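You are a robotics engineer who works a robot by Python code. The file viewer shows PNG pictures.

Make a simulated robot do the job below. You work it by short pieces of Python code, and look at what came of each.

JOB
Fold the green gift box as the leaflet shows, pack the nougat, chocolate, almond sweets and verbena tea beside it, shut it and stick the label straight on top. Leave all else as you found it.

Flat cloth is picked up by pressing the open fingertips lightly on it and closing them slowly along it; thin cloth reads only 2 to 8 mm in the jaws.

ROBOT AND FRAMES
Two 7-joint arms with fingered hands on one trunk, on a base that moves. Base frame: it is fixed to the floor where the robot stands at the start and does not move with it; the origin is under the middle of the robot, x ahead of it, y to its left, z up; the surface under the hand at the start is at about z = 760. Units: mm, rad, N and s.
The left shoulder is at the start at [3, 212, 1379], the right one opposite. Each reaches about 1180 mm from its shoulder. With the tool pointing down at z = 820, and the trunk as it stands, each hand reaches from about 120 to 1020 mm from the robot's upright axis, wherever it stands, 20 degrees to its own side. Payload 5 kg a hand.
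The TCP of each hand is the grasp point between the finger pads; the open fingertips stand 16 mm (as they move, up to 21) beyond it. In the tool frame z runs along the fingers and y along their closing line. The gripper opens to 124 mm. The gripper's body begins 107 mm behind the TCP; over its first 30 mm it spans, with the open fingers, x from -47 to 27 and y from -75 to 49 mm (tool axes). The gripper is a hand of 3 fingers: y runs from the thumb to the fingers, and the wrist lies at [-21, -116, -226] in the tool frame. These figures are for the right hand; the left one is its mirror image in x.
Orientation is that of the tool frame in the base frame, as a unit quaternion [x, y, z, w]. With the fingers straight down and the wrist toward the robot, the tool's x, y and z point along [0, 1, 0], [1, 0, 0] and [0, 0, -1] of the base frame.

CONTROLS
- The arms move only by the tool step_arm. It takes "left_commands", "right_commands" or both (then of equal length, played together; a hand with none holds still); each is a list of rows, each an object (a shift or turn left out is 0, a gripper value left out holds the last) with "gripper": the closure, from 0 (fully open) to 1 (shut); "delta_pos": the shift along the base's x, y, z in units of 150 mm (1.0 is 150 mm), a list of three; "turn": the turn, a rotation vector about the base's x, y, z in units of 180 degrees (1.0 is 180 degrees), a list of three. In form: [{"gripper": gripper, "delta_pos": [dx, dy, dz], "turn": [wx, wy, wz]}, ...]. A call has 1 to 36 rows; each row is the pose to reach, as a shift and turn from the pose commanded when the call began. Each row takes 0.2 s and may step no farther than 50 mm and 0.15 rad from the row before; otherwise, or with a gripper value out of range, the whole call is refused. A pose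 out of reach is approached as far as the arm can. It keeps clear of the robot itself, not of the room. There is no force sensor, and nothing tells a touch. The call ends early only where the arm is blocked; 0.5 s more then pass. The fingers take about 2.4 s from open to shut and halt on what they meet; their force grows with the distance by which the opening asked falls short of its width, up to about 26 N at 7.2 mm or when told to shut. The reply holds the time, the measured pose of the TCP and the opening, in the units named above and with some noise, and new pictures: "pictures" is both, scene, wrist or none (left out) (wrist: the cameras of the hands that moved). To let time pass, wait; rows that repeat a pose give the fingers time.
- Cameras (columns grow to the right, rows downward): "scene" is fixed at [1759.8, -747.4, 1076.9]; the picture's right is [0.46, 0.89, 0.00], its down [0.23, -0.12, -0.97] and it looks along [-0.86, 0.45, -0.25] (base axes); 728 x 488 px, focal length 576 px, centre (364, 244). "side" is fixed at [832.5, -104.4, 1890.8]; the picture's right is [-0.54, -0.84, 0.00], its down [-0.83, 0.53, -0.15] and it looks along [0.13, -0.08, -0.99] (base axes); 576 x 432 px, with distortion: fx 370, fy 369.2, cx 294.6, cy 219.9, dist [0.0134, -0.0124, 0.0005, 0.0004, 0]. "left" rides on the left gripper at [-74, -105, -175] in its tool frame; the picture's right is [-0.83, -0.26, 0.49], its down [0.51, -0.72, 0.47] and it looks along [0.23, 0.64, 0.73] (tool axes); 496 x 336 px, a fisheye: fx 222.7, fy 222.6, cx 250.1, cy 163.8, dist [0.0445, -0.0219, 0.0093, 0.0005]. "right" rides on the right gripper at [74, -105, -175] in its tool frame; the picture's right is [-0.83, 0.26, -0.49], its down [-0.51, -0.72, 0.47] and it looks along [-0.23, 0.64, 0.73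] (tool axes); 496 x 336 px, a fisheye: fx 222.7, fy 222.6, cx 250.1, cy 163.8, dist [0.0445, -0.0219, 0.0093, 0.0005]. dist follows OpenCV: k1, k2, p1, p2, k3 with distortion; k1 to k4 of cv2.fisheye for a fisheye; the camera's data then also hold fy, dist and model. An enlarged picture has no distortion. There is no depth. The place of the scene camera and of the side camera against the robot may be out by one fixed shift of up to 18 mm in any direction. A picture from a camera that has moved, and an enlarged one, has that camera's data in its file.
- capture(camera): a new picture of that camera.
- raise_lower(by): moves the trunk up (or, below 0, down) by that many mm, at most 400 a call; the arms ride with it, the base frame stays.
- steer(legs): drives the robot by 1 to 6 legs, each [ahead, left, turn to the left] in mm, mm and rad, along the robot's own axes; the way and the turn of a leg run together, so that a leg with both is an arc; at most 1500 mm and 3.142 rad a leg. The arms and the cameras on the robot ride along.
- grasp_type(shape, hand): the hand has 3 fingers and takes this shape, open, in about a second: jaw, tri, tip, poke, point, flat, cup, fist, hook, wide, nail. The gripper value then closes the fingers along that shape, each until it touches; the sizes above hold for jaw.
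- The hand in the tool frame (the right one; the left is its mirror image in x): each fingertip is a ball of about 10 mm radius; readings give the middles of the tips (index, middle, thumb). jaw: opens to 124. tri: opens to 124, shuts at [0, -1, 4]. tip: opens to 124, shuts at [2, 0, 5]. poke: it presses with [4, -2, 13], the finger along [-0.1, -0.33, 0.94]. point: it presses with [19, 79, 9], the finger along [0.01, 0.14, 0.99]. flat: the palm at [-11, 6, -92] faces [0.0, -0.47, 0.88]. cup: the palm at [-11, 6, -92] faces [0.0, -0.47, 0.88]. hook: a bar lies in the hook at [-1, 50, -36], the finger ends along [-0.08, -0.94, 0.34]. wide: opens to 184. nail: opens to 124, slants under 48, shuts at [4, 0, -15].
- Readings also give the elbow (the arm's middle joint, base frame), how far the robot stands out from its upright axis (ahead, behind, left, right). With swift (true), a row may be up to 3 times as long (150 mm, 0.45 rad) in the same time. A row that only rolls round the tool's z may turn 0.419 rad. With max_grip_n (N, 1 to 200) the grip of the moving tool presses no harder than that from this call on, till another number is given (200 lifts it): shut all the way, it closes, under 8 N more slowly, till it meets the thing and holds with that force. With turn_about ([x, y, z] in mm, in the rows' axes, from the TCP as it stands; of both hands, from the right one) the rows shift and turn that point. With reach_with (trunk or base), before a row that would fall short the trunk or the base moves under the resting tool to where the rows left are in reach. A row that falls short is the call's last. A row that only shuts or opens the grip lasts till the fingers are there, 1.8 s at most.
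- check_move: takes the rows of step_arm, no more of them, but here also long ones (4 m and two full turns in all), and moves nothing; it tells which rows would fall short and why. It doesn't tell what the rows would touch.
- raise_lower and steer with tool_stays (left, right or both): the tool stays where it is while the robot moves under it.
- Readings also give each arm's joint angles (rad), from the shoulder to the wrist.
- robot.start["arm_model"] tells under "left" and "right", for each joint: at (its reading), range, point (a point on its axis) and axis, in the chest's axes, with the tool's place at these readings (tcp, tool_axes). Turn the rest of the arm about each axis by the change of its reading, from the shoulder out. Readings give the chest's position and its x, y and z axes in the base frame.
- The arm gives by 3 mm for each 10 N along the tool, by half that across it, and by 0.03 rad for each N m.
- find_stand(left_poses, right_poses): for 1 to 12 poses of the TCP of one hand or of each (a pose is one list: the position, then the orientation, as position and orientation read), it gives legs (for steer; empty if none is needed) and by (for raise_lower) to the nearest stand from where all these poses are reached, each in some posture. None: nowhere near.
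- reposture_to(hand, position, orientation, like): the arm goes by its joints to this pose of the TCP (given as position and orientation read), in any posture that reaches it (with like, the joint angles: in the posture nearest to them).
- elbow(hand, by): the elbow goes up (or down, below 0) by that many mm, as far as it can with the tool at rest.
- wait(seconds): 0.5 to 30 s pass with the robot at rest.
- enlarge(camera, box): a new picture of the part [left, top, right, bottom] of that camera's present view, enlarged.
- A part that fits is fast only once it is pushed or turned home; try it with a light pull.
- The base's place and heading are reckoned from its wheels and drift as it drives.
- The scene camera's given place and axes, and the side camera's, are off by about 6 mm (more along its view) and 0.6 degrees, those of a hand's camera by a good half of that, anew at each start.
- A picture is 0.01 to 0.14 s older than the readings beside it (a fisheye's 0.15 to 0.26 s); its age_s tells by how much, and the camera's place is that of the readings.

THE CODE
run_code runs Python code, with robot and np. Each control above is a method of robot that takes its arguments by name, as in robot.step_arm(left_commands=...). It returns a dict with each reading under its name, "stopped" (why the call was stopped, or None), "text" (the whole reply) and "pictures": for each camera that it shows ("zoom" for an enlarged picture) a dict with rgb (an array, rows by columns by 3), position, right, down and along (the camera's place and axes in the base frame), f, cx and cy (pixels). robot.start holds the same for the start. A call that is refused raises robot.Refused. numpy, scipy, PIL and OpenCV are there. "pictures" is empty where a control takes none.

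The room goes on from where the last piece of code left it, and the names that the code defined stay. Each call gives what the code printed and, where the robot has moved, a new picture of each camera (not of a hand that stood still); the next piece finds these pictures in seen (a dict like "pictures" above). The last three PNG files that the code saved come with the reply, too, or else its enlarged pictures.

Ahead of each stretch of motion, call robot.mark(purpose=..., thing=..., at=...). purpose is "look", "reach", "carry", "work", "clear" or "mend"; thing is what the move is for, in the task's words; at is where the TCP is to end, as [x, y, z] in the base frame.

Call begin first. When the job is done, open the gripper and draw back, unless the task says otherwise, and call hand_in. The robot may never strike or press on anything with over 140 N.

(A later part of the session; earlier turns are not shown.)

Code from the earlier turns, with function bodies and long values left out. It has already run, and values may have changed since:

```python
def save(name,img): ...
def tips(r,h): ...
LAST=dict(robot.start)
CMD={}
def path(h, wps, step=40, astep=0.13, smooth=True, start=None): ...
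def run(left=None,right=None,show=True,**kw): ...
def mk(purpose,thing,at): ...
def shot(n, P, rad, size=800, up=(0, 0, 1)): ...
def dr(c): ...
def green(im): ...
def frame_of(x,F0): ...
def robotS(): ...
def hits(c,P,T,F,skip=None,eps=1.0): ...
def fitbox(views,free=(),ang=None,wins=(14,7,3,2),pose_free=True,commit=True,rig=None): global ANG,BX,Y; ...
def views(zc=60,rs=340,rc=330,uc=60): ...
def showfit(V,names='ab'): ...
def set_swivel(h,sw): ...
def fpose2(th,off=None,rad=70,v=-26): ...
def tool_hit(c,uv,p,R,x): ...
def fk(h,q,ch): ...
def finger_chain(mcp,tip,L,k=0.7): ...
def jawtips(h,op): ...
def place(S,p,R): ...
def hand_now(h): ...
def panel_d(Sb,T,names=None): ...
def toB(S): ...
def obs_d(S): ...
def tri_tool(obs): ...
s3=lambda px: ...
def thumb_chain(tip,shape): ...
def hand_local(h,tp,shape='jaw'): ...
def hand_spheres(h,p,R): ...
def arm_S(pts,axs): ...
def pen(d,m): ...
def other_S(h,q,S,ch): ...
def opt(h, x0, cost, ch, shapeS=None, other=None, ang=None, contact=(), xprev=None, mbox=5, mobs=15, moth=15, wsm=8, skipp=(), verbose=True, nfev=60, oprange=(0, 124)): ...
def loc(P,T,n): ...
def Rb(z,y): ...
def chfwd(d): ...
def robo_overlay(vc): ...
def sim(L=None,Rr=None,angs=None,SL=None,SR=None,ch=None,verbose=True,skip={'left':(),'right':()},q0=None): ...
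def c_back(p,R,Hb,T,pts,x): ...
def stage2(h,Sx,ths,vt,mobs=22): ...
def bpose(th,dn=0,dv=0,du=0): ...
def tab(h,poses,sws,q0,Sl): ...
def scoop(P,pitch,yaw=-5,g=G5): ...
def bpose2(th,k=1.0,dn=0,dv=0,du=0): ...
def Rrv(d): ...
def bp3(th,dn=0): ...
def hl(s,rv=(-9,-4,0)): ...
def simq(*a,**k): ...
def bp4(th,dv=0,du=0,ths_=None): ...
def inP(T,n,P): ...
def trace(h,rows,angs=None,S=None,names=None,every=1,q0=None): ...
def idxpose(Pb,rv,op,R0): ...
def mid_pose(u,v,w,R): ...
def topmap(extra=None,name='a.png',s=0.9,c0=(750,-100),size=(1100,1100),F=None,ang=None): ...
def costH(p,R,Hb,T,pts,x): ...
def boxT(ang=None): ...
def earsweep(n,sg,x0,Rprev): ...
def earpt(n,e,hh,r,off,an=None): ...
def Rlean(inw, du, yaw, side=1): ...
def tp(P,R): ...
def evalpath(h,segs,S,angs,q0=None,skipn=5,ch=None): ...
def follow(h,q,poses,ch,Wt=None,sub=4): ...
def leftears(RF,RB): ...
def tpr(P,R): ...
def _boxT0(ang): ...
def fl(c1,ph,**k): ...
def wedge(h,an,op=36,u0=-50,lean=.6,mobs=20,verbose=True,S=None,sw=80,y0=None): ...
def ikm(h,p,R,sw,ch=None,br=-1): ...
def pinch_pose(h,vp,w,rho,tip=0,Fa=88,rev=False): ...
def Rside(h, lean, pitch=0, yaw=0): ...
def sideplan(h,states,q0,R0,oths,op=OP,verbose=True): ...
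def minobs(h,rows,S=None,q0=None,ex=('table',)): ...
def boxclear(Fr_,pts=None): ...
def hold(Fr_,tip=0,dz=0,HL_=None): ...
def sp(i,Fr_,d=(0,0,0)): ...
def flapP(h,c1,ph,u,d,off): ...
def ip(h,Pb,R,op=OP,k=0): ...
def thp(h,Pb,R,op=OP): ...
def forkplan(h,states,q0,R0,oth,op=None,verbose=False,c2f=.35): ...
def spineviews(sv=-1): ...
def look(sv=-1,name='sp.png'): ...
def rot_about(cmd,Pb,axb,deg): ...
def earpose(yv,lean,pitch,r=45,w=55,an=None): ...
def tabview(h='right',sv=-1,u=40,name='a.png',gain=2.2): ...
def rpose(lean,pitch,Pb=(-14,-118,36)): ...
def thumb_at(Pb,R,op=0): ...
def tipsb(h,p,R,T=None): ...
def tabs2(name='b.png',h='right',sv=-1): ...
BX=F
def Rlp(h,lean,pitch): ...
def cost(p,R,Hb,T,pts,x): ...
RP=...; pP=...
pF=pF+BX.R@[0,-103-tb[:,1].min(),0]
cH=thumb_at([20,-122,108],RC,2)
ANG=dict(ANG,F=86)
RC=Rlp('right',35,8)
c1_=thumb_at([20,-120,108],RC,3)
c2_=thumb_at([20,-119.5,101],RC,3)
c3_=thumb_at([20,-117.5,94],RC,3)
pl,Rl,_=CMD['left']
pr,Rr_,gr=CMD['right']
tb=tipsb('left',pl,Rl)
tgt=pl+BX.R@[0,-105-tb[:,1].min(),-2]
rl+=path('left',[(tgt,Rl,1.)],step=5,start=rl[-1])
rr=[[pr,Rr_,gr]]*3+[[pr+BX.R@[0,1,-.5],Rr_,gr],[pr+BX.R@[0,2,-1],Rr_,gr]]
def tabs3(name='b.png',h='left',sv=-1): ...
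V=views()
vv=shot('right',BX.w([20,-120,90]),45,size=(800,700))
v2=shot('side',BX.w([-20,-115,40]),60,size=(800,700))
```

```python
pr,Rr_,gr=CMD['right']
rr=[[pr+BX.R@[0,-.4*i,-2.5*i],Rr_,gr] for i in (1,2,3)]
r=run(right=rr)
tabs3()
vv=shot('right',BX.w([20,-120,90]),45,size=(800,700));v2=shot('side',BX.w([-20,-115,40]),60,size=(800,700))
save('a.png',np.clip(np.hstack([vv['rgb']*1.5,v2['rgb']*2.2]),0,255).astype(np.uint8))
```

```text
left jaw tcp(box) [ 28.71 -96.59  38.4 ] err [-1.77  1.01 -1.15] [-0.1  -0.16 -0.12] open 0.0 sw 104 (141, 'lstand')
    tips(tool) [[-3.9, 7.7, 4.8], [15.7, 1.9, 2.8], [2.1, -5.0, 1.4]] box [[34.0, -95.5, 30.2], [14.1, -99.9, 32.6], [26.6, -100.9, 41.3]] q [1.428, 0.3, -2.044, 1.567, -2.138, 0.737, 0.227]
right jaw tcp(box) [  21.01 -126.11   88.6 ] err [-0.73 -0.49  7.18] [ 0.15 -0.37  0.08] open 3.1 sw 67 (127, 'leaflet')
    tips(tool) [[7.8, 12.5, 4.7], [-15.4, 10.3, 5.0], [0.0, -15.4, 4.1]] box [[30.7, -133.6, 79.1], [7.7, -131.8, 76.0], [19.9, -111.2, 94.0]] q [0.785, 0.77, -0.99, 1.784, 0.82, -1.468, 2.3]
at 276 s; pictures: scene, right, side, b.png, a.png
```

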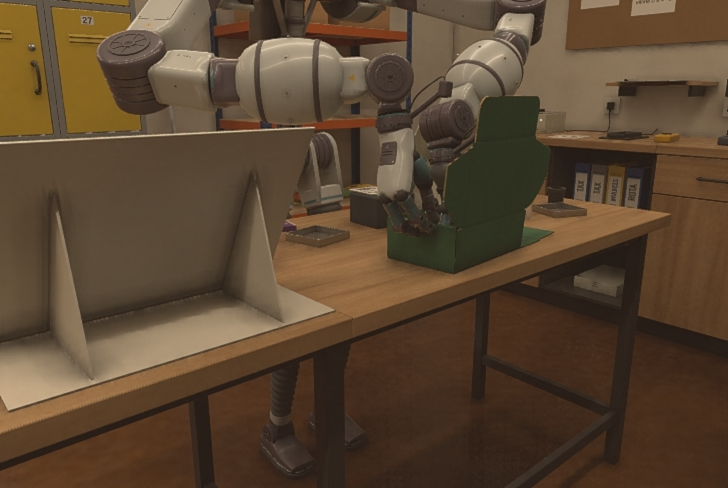

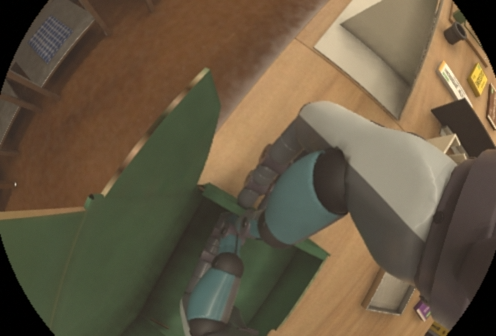

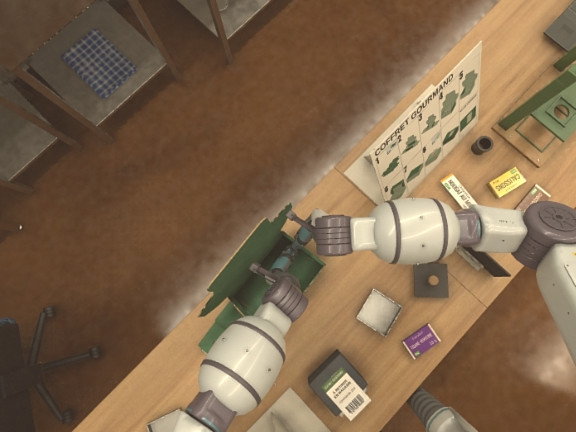

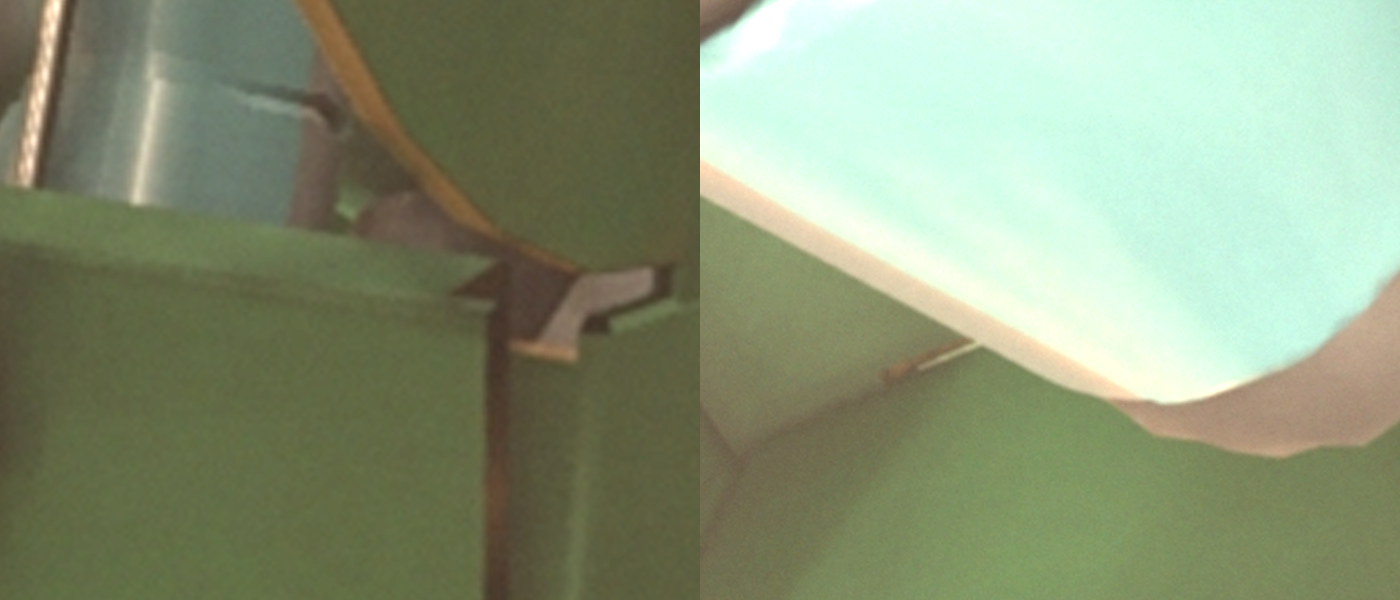

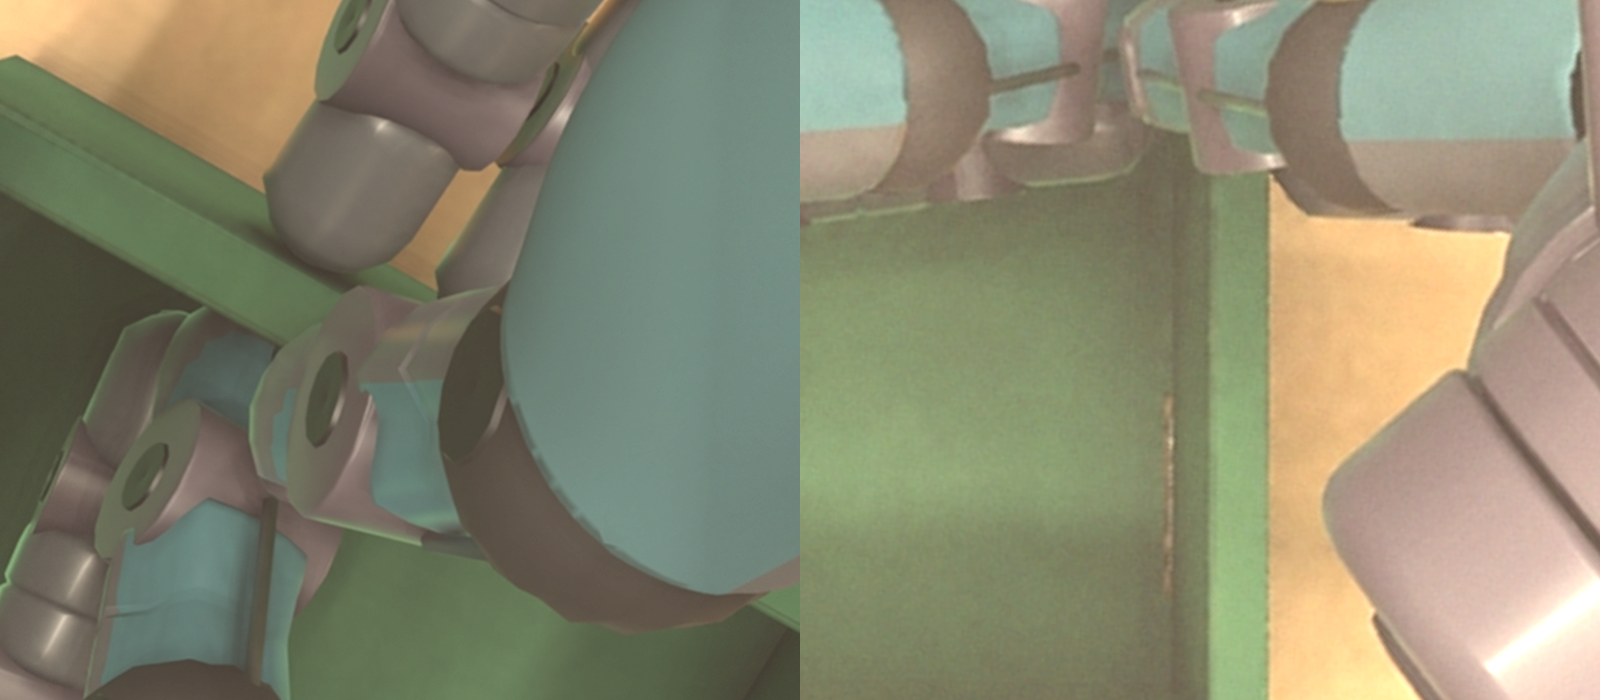

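```python
pr,Rr_,gr=CMD['right']
rr=[[pr+BX.R@[0,-1.2*i,-2.2*i],Rr_,gr] for i in (1,2,3)]
r=run(right=rr)
tabs3()
```

```text
left jaw tcp(box) [ 29.21 -96.98  36.9 ] err [-1.27  0.62 -2.65] [-0.1  -0.16 -0.12] open 0.0 sw 104 (141, 'lstand')
    tips(tool) [[-3.9, 7.7, 4.8], [15.7, 1.9, 2.8], [2.1, -5.0, 1.4]] box [[34.5, -95.9, 28.7], [14.6, -100.3, 31.1], [27.1, -101.3, 39.8]] q [1.429, 0.3, -2.042, 1.569, -2.14, 0.738, 0.229]
right jaw tcp(box) [  20.87 -130.09   79.3 ] err [-0.86 -0.87  4.48] [ 0.34 -0.08  0.21] open 3.6 sw 67 (121, 'leaflet')
    tips(tool) [[8.2, 10.9, 5.2], [-15.7, 11.1, 4.1], [0.2, -19.0, 4.6]] box [[30.8, -135.9, 70.3], [7.1, -136.9, 67.0], [19.7, -111.9, 86.5]] q [0.777, 0.771, -0.99, 1.775, 0.817, -1.452, 2.292]
at 278 s; pictures: scene, right, side, b.png
```

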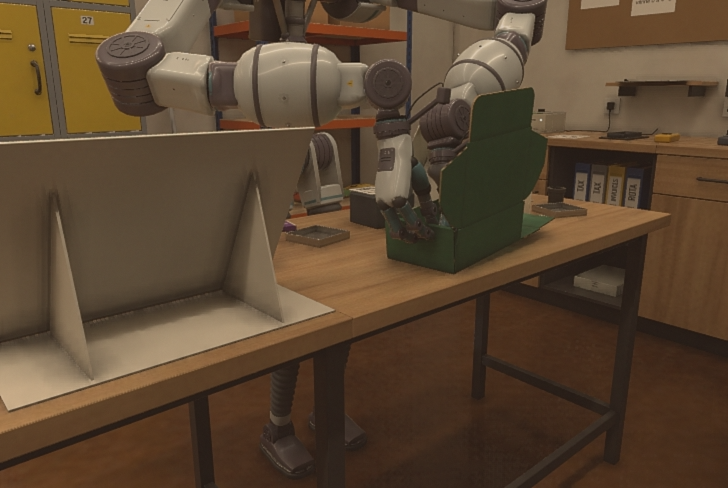

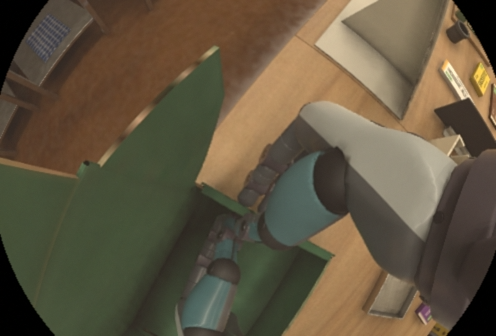

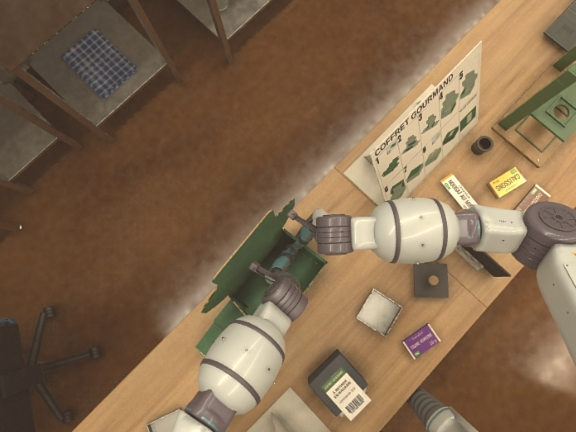

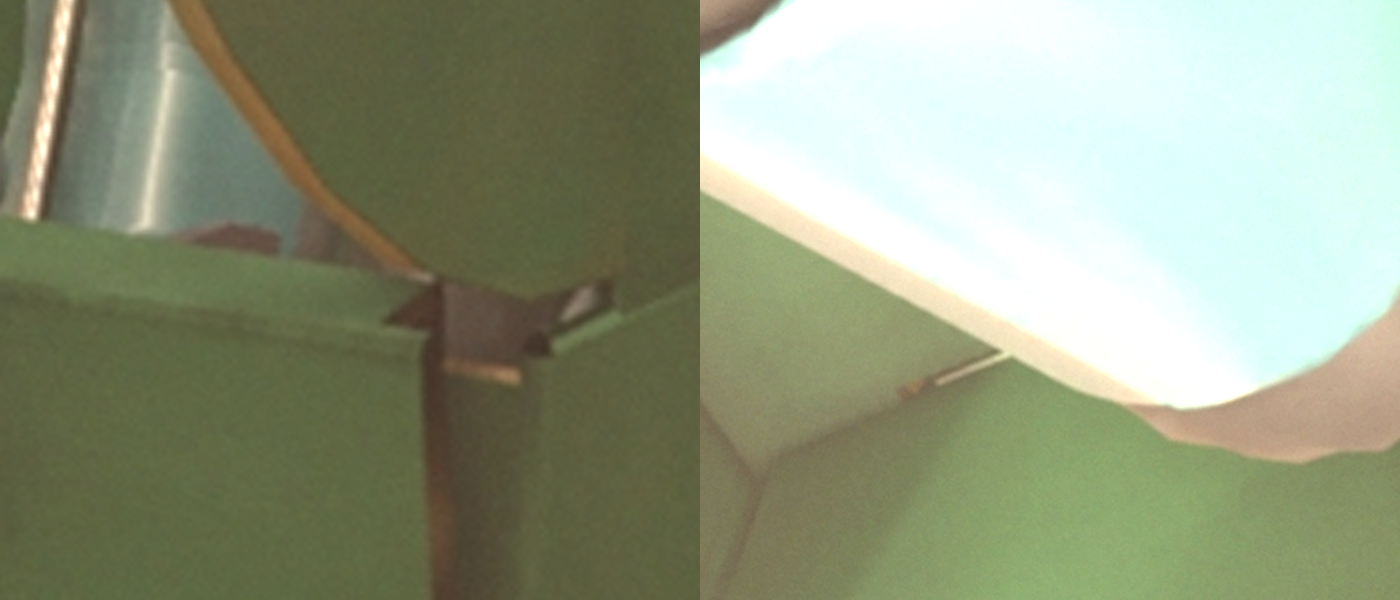

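```python
pr,Rr_,gr=CMD['right'];pl,Rl,_=CMD['left']
print(toB(hand_now('left'))[[2,3,4,10,11,12]].round() if True else 0)
rl=[[pl+[0,0,-2.5*i]+BX.R@[0,-.25*i,0],Rl,1.] for i in (1,2,3,4)]
c1_=thumb_at([20,-113.5,98],Rr_,3);c2_=thumb_at([20,-116,103],Rr_,3);c3_=thumb_at([20,-120,103],Rr_,3)
rr=path('right',[c1_],step=4);rr+=[c2_,c3_]
mk('mend','right side wall',c3_[0])
r=run(left=rl,right=rr)
V=views()
F,A=fitbox(V,['B','SR','rol','zz'],ang=dict(ANG,SR=90,spR=65,IR=113))
tabs3()
print(BX.b(tips(LAST,'right')),BX.b(tips(LAST,'left')))
```

```text
[[ 33. -76.  29.  12.]
 [ 32. -61.  33.  10.]
 [ 31. -46.  36.  13.]
 [ 14. -82.  23.  12.]
 [ 11. -64.  23.  10.]
 [  9. -46.  22.  13.]]
left jaw tcp(box) [ 31.58 -95.38  31.  ] err [1.1  3.22 1.45] [ 0.59 -0.03 -0.18] open 0.0 sw 105 (141, 'lstand')
    tips(tool) [[-3.9, 7.7, 4.8], [15.4, 0.7, 1.8], [2.1, -5.0, 1.4]] box [[36.9, -94.2, 22.8], [17.0, -98.5, 26.7], [29.5, -99.7, 33.9]] q [1.431, 0.288, -2.056, 1.55, -2.129, 0.731, 0.222]
right jaw tcp(box) [  19.79 -131.94  101.  ] err [-0.99 -0.8   2.08] [-0.05 -0.24  0.11] open 2.3 sw 67 (130, 'leaflet')
    tips(tool) [[8.1, 10.2, 4.3], [-16.5, 8.0, 3.8], [0.2, -11.8, 3.2]] box [[29.5, -137.8, 93.2], [4.9, -136.5, 90.5], [19.2, -120.4, 105.1]] q [0.792, 0.782, -0.972, 1.806, 0.833, -1.492, 2.297]
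fit [ 3.51 -2.07 -1.01] {'B': 85.2, 'SR': 89.7, 'rol': 0.0, 'zz': -0.3} med res 0.47 {'B': 2, 'lid': 6, 'tuck': 52, 'dL': 53, 'SL': 21, 'IL': 34, 'dR': 30, 'SR': 18, 'spR': 8, 'F': 5, 'eBL': 3, 'eFR': 8}
[[  28.33 -135.2    93.18]
 [   3.79 -134.33   90.55]
 [  17.74 -118.07  105.11]] [[ 35.   -91.51  22.76]
 [ 15.18 -96.18  26.73]
 [ 27.72 -97.16  33.89]]
at 279 s; pictures: scene, right, left, side, b.png
```

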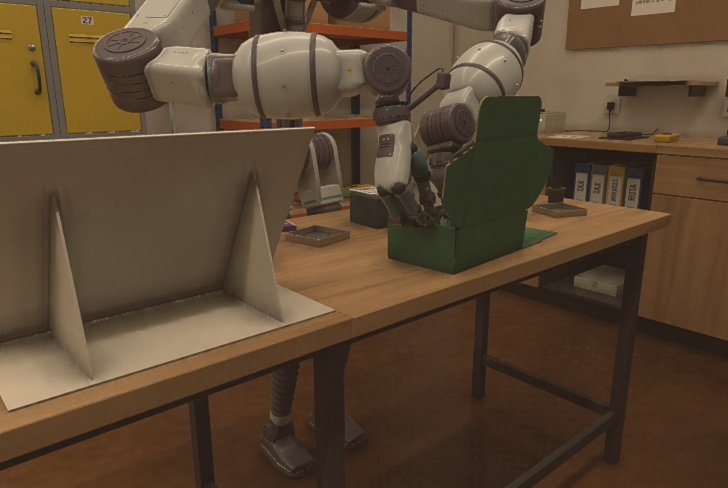

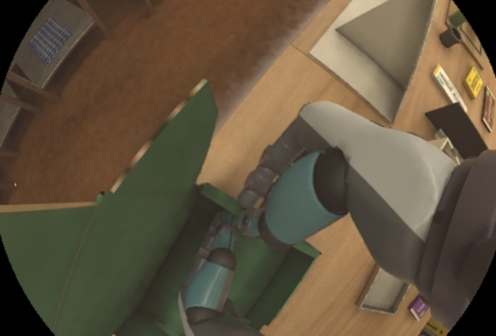

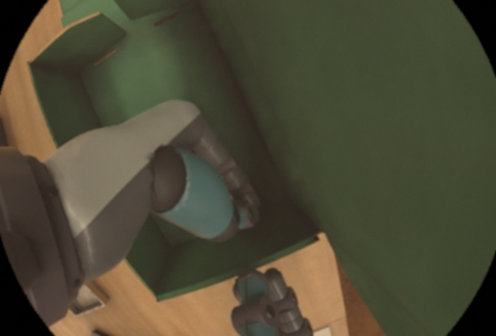

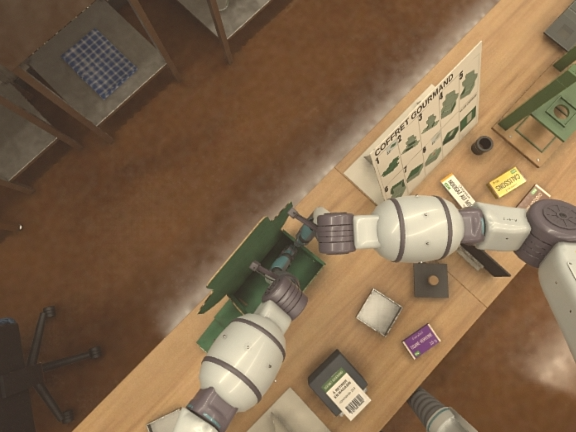

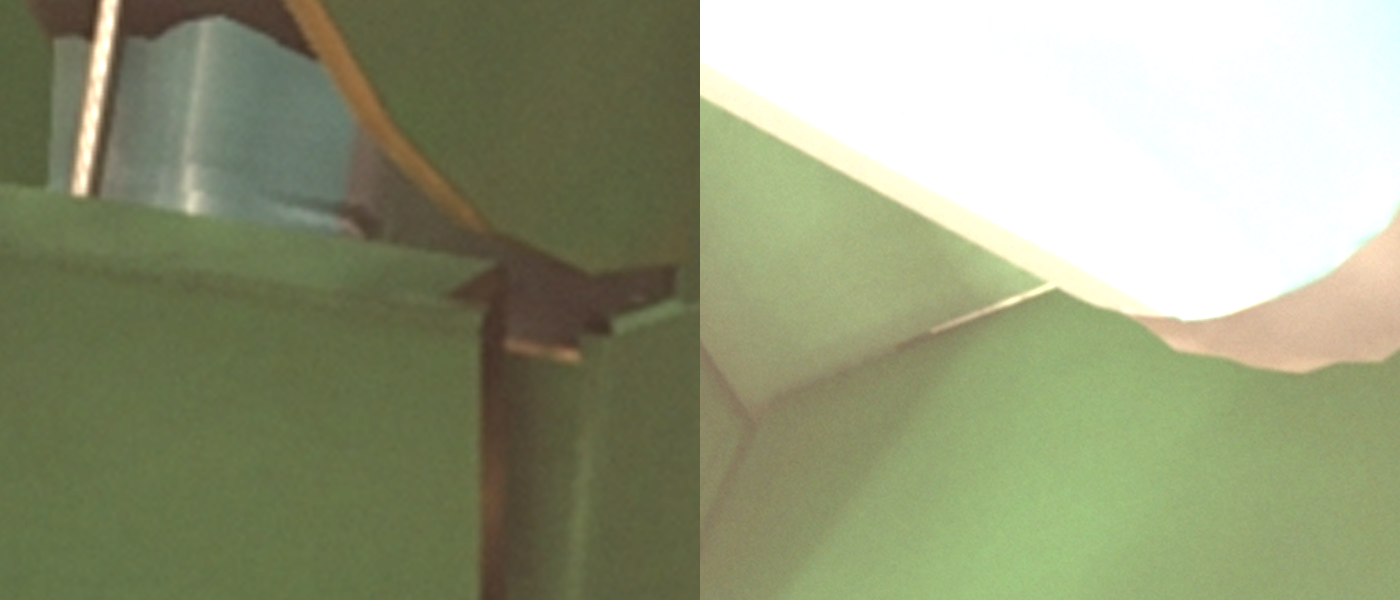

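```python
def tabs4(name='a.png',h='left',sv=-1,u=-40):
    v1=shot('side',BX.w([u,sv*113,3]),24,size=(700,700));v2=shot(h,BX.w([u-8,sv*113,4]),16,size=(700,700))
    a=v1['rgb']*2.6;b=v2['rgb']*2.4
    im=np.clip(np.hstack([a,b]),0,255).astype(np.uint8);save(name,im)
tabs4()
```

```text
at 279 s; pictures: a.png
```

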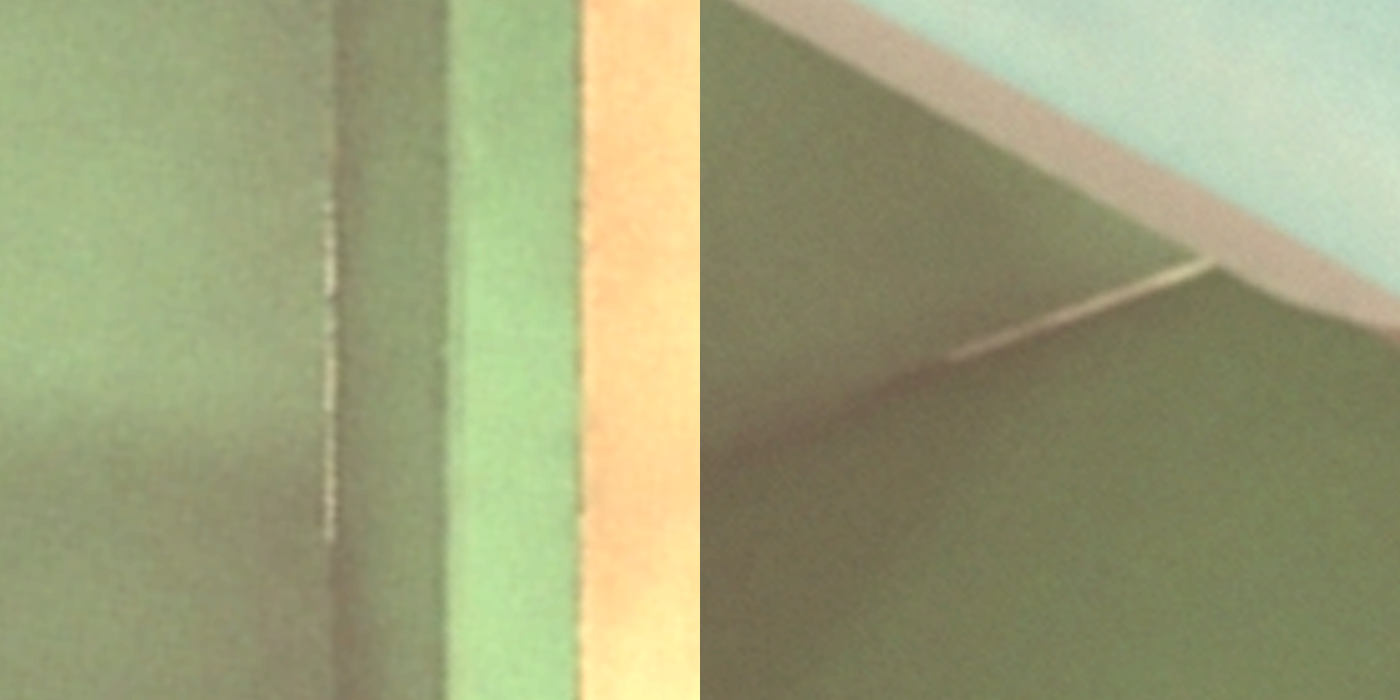

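```python
pl,Rl,_=CMD['left'];pr,Rr_,gr=CMD['right']
c1_=thumb_at([18,-116,98],Rr_,3);c2_=thumb_at([18,-113.5,96],Rr_,3)
rr=[c1_,c2_,c2_,c2_]
rl=[[pl,Rl,1.],[pl,Rl,1.],[pl+BX.R@[0,-3,0],Rl,1.],[pl+BX.R@[0,-6,0],Rl,1.]]
r=run(left=rl,right=rr)
V=views()
F,A=fitbox(V,['B','SR'],ang=dict(ANG,SR=90,spR=75,IR=105,rol=0,zz=0))
tabs4()
print(BX.b(tips(LAST,'right')),BX.b(tips(LAST,'left')))
```

```text
left jaw tcp(box) [ 30.21 -98.23  29.6 ] err [1.54 3.8  0.05] [ 0.75 -0.02 -0.17] open 0.0 sw 105 (142, 'lstand')
    tips(tool) [[-3.9, 7.7, 4.8], [15.4, 0.7, 1.8], [2.1, -5.0, 1.4]] box [[35.5, -96.9, 21.4], [15.7, -101.6, 25.3], [28.2, -102.6, 32.5]] q [1.428, 0.279, -2.054, 1.543, -2.126, 0.735, 0.222]
right jaw tcp(box) [  17.41 -125.48   94.8 ] err [-1.57 -0.86  2.88] [-0.04 -0.24  0.11] open 3.6 sw 67 (130, 'leaflet')
    tips(tool) [[8.8, 10.6, 4.2], [-15.8, 11.2, 5.0], [0.2, -11.8, 3.2]] box [[27.9, -131.5, 87.0], [3.9, -132.2, 81.7], [16.6, -114.0, 98.9]] q [0.794, 0.778, -0.99, 1.799, 0.827, -1.48, 2.304]
fit [ 0.18 -0.52  0.  ] {'B': 85.3, 'SR': 90.0} med res 0.50 {'B': 1, 'lid': 6, 'tuck': 51, 'dL': 54, 'SL': 21, 'IL': 34, 'dR': 34, 'SR': 15, 'spR': 7, 'F': 7, 'eBL': 4, 'eFR': 8, 'IR': 1}
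[[  27.71 -130.96   86.96]
 [   3.67 -131.64   81.7 ]
 [  16.4  -113.47   98.91]] [[  35.32  -96.4    21.36]
 [  15.5  -101.09   25.32]
 [  28.05 -102.09   32.48]]
at 281 s; pictures: scene, right, left, side, a.png
```

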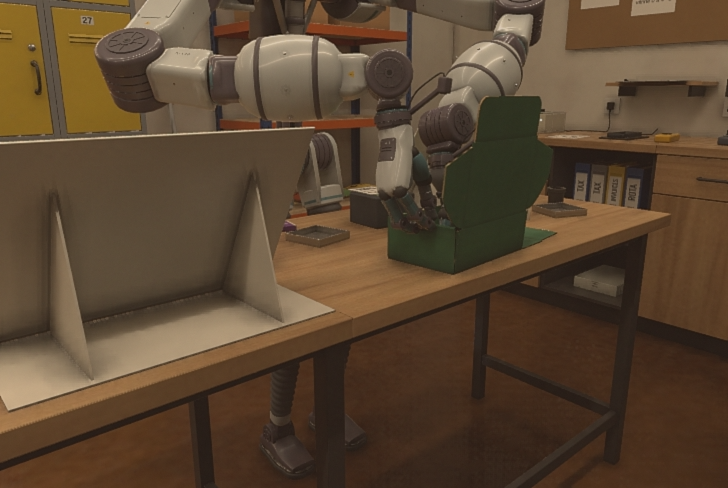

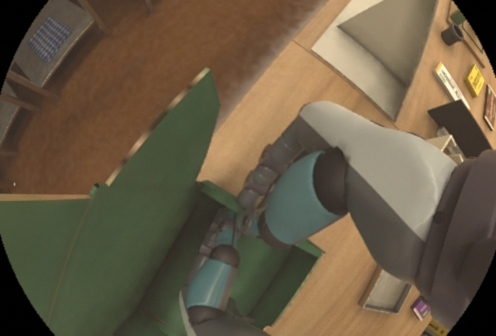

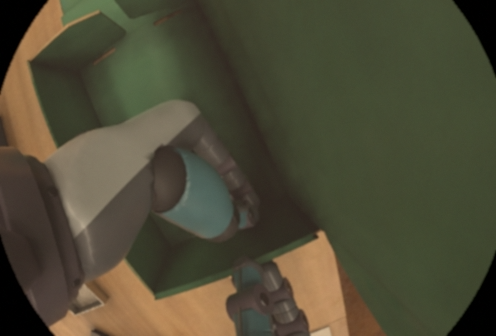

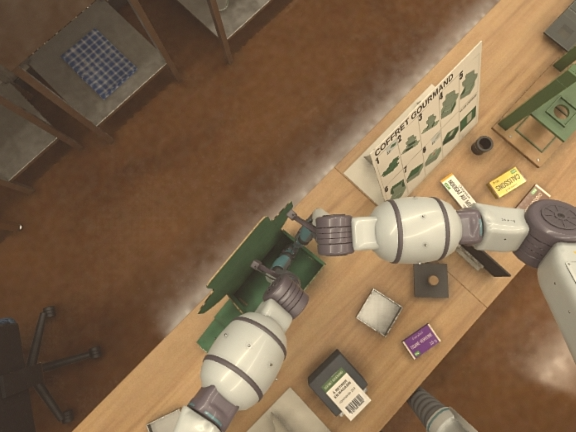

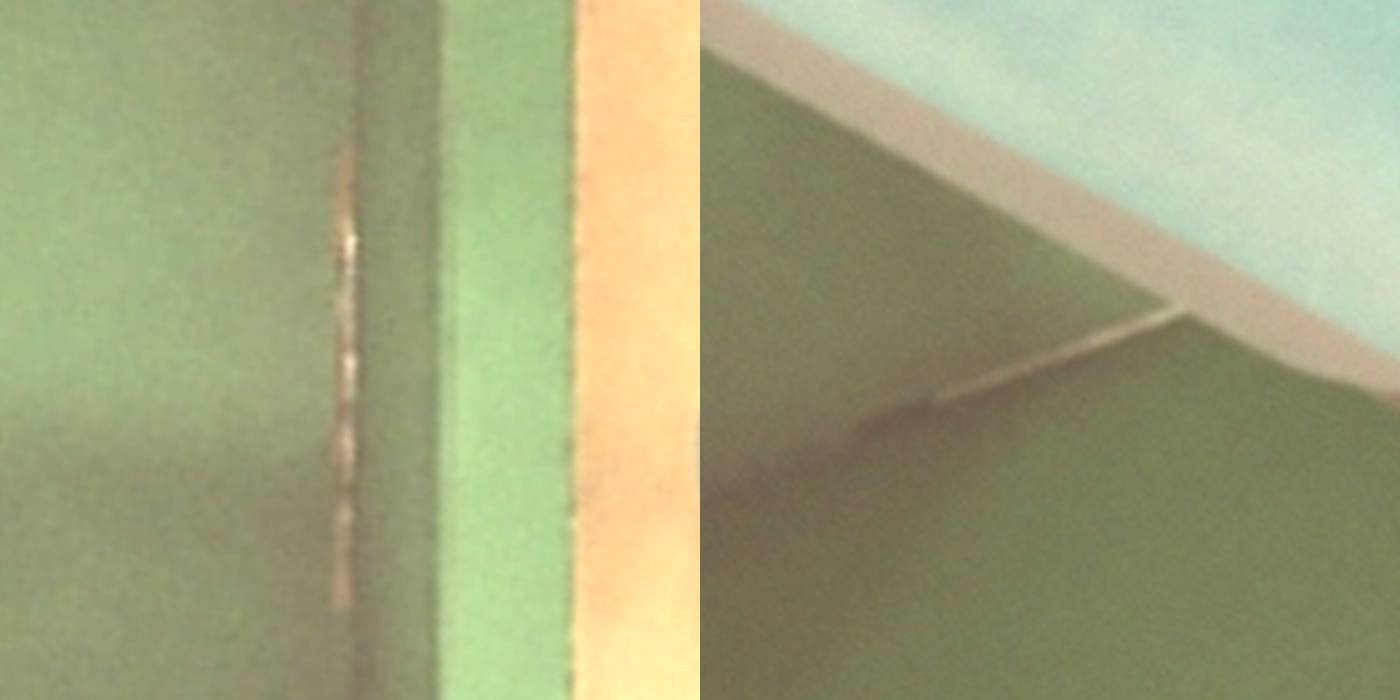

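```python
pr,Rr_,gr=CMD['right']
c1_=thumb_at([18,-118,97],Rr_,3);c2_=thumb_at([18,-122,96.5],Rr_,3)
r=run(right=[c1_,c2_])
V=views()
F,A=fitbox(V,['B','SR'],ang=ANG)
tabs4()
print(BX.b(tips(LAST,'right')),BX.b(tips(LAST,'left')))
vv=shot('right',BX.w([20,-120,90]),35,size=(700,600));v2=shot('side',BX.w([20,-118,90]),35,size=(700,600))
save('b.png',np.clip(np.hstack([vv['rgb']*1.5,v2['rgb']*2.]),0,255).astype(np.uint8))
```

```text
left jaw tcp(box) [ 29.53 -98.91  30.8 ] err [1.04 2.6  1.25] [ 0.49 -0.   -0.2 ] open 0.0 sw 105 (142, 'lstand')
    tips(tool) [[-3.9, 7.7, 4.8], [15.4, 0.7, 1.8], [2.1, -5.0, 1.4]] box [[34.8, -97.6, 22.6], [15.0, -102.3, 26.5], [27.5, -103.3, 33.7]] q [1.428, 0.279, -2.054, 1.543, -2.128, 0.735, 0.223]
right jaw tcp(box) [  19.94 -134.51   96.  ] err [ 0.96 -1.39  3.58] [ 0.06 -0.25  0.11] open 3.4 sw 68 (126, 'leaflet')
    tips(tool) [[9.3, 12.2, 4.9], [-15.8, 11.2, 5.0], [0.2, -11.8, 3.2]] box [[31.2, -141.4, 86.8], [6.4, -141.2, 82.9], [19.1, -123.0, 100.1]] q [0.792, 0.789, -0.981, 1.794, 0.836, -1.471, 2.29]
fit [-0.2  -1.29 -0.15] {'B': 85.2, 'SR': 89.6} med res 0.48 {'B': 2, 'lid': 6, 'tuck': 51, 'dL': 55, 'SL': 21, 'IL': 34, 'dR': 28, 'SR': 22, 'spR': 15, 'F': 4, 'eBL': 1, 'eFR': 5, 'IR': 1}
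[[  31.75 -140.02   86.77]
 [   6.94 -139.86   82.88]
 [  19.61 -121.69  100.13]] [[  35.26  -96.26   22.55]
 [  15.45 -100.97   26.54]
 [  27.99 -101.91   33.7 ]]
at 281 s; pictures: scene, right, side, a.png, b.png
```

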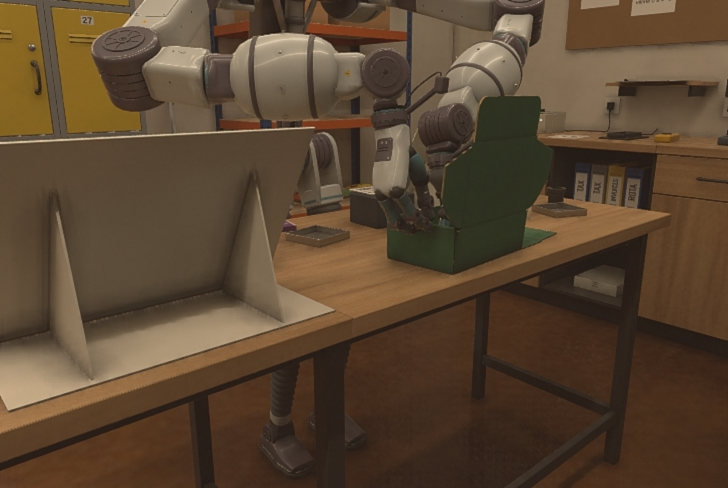

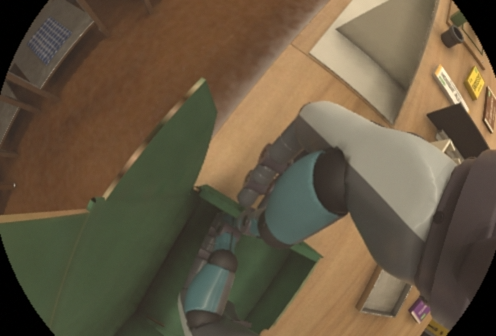

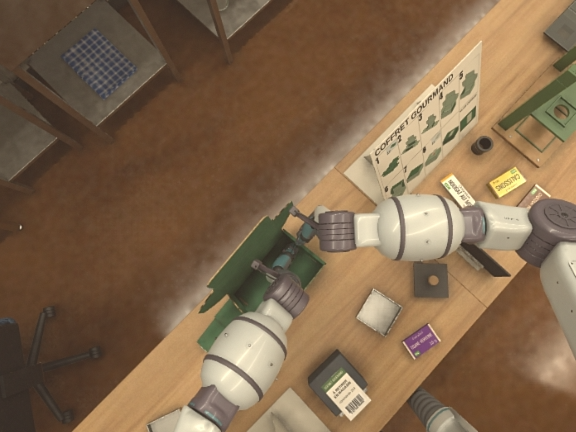

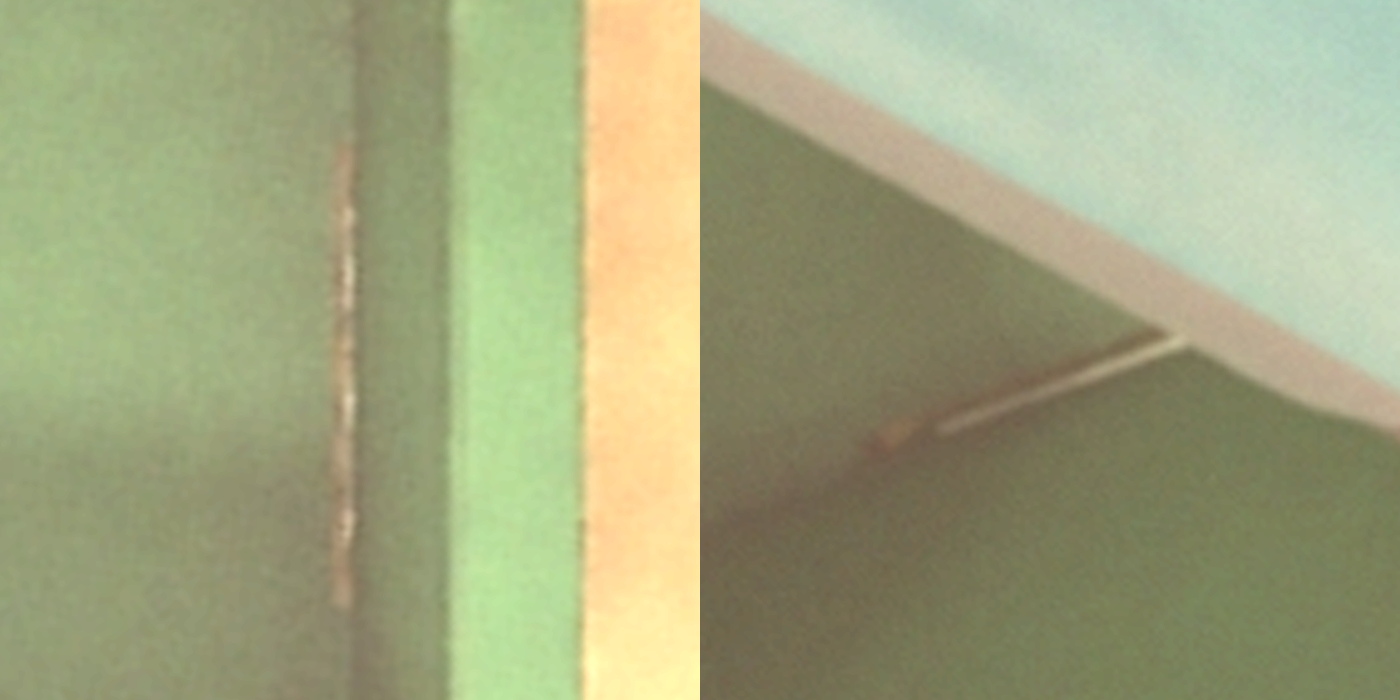

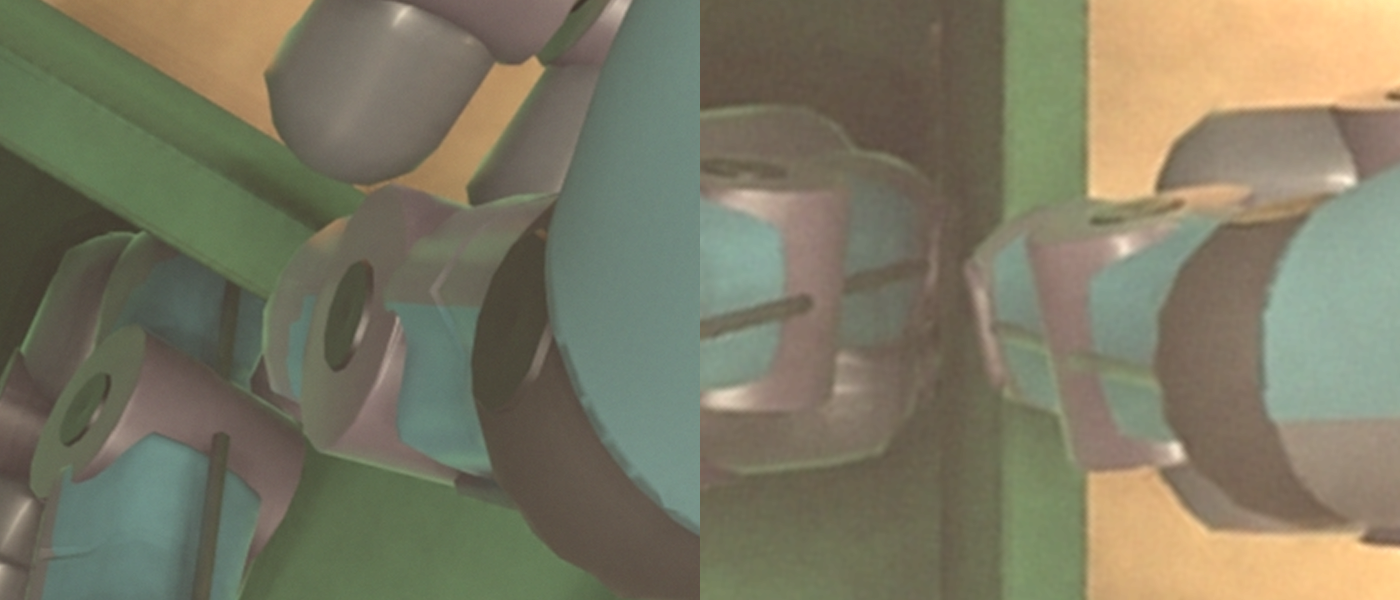

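```python
pr,Rr_,gr=CMD['right']
rr=[[pr+BX.R@[0,0,-2.8*i],Rr_,gr] for i in (1,2,3,4)]
mk('work','right side wall',rr[-1][0])
r=run(right=rr)
tabs3();tabs4()
```

```text
left jaw tcp(box) [ 29.72 -97.36  30.7 ] err [0.78 2.79 1.15] [ 0.5  -0.05 -0.3 ] open 0.0 sw 105 (142, 'lstand')
    tips(tool) [[-3.9, 7.7, 4.8], [15.4, 0.7, 1.8], [1.4, -5.1, 1.8]] box [[35.0, -96.1, 22.5], [15.2, -100.8, 26.4], [28.5, -102.0, 33.6]] q [1.424, 0.279, -2.054, 1.539, -2.128, 0.731, 0.222]
right jaw tcp(box) [  18.89 -133.17   88.3 ] err [-0.62 -1.39  7.08] [ 0.3  -0.47 -0.04] open 3.2 sw 68 (122, 'leaflet')
    tips(tool) [[9.3, 12.2, 4.9], [-15.8, 11.2, 5.0], [1.0, -13.7, 4.3]] box [[30.2, -140.0, 79.1], [5.4, -139.8, 75.1], [18.7, -119.5, 92.8]] q [0.78, 0.787, -0.981, 1.784, 0.831, -1.456, 2.285]
at 283 s; pictures: scene, right, side, b.png, a.png
```

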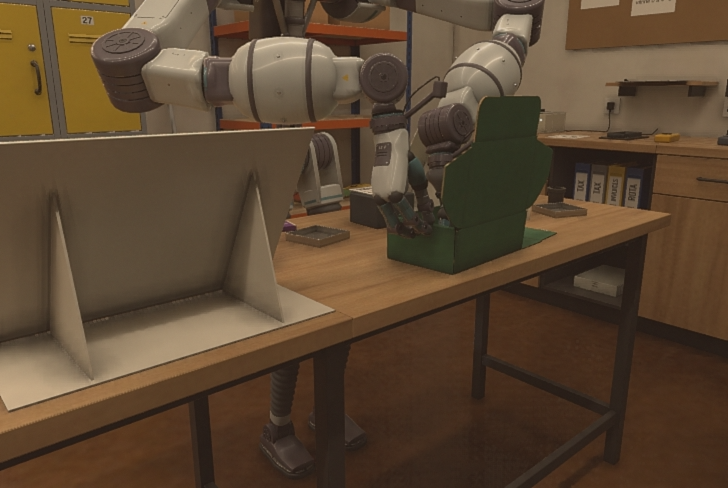

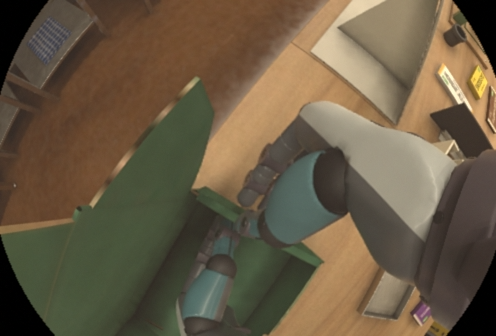

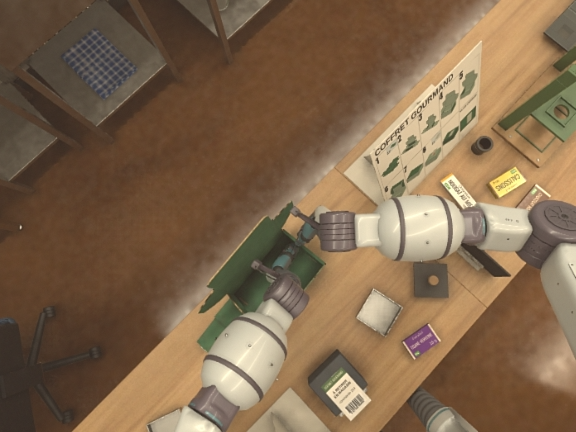

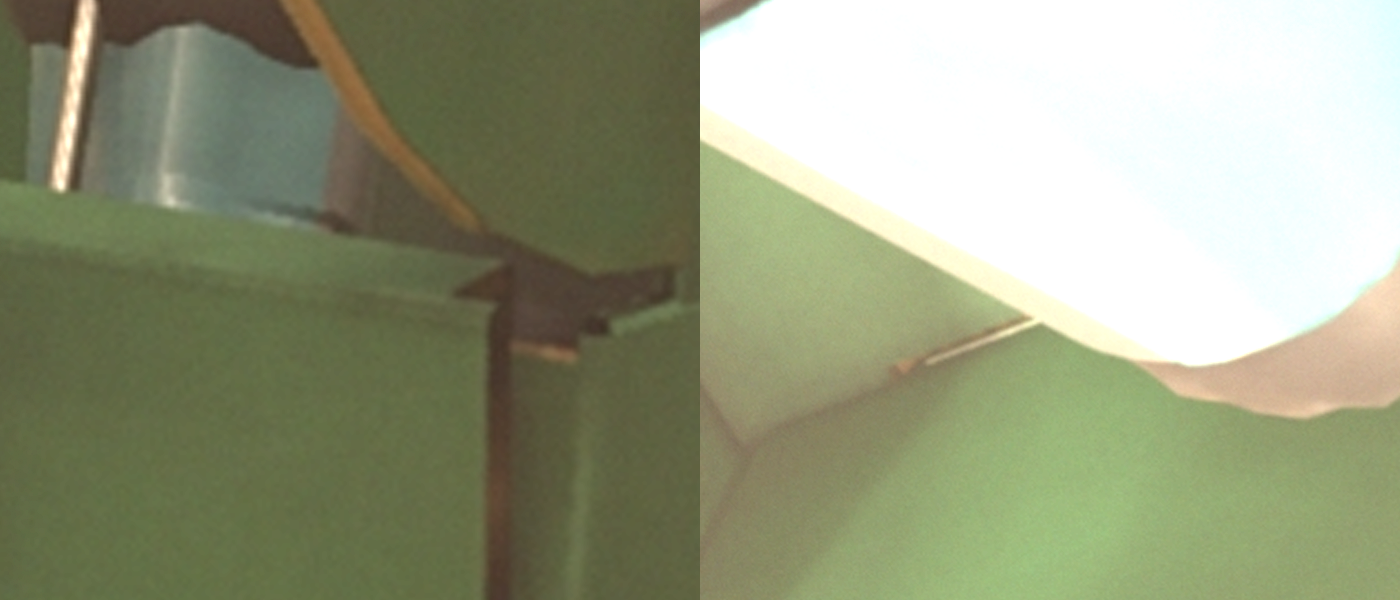

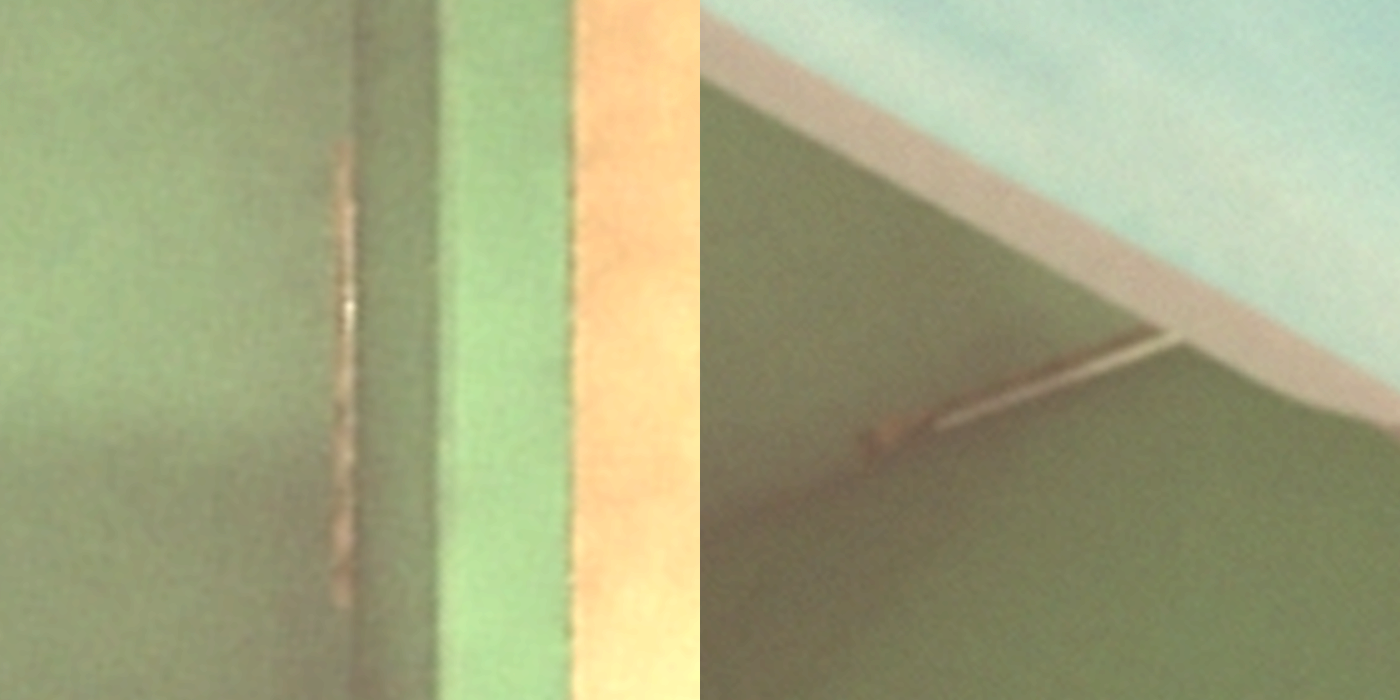

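```python
pr,Rr_,gr=CMD['right']
rr=[[pr+BX.R@[0,.3*i,-2.4*i],Rr_,gr] for i in (1,2,3)]
r=run(right=rr)
tabs3();tabs4()
```

```text
left jaw tcp(box) [ 29.5  -97.39  30.7 ] err [0.56 2.76 1.15] [ 0.49 -0.16 -0.25] open 0.0 sw 105 (141, 'lstand')
    tips(tool) [[-3.9, 7.7, 4.8], [15.4, 0.7, 1.8], [1.4, -5.1, 1.8]] box [[34.8, -96.1, 22.5], [15.0, -100.8, 26.4], [28.3, -102.0, 33.6]] q [1.424, 0.278, -2.054, 1.538, -2.128, 0.731, 0.22]
right jaw tcp(box) [  19.91 -134.56   86.6 ] err [ 0.4  -3.68 12.58] [ 0.86 -0.74 -0.18] open 3.2 sw 68 (122, 'leaflet')
    tips(tool) [[9.3, 12.2, 4.9], [-15.8, 11.2, 5.0], [-0.2, -15.7, 3.6]] box [[31.2, -141.3, 77.4], [6.4, -141.0, 73.3], [18.2, -119.8, 92.7]] q [0.775, 0.789, -0.976, 1.778, 0.834, -1.442, 2.278]
at 284 s; pictures: scene, side, b.png, a.png
```

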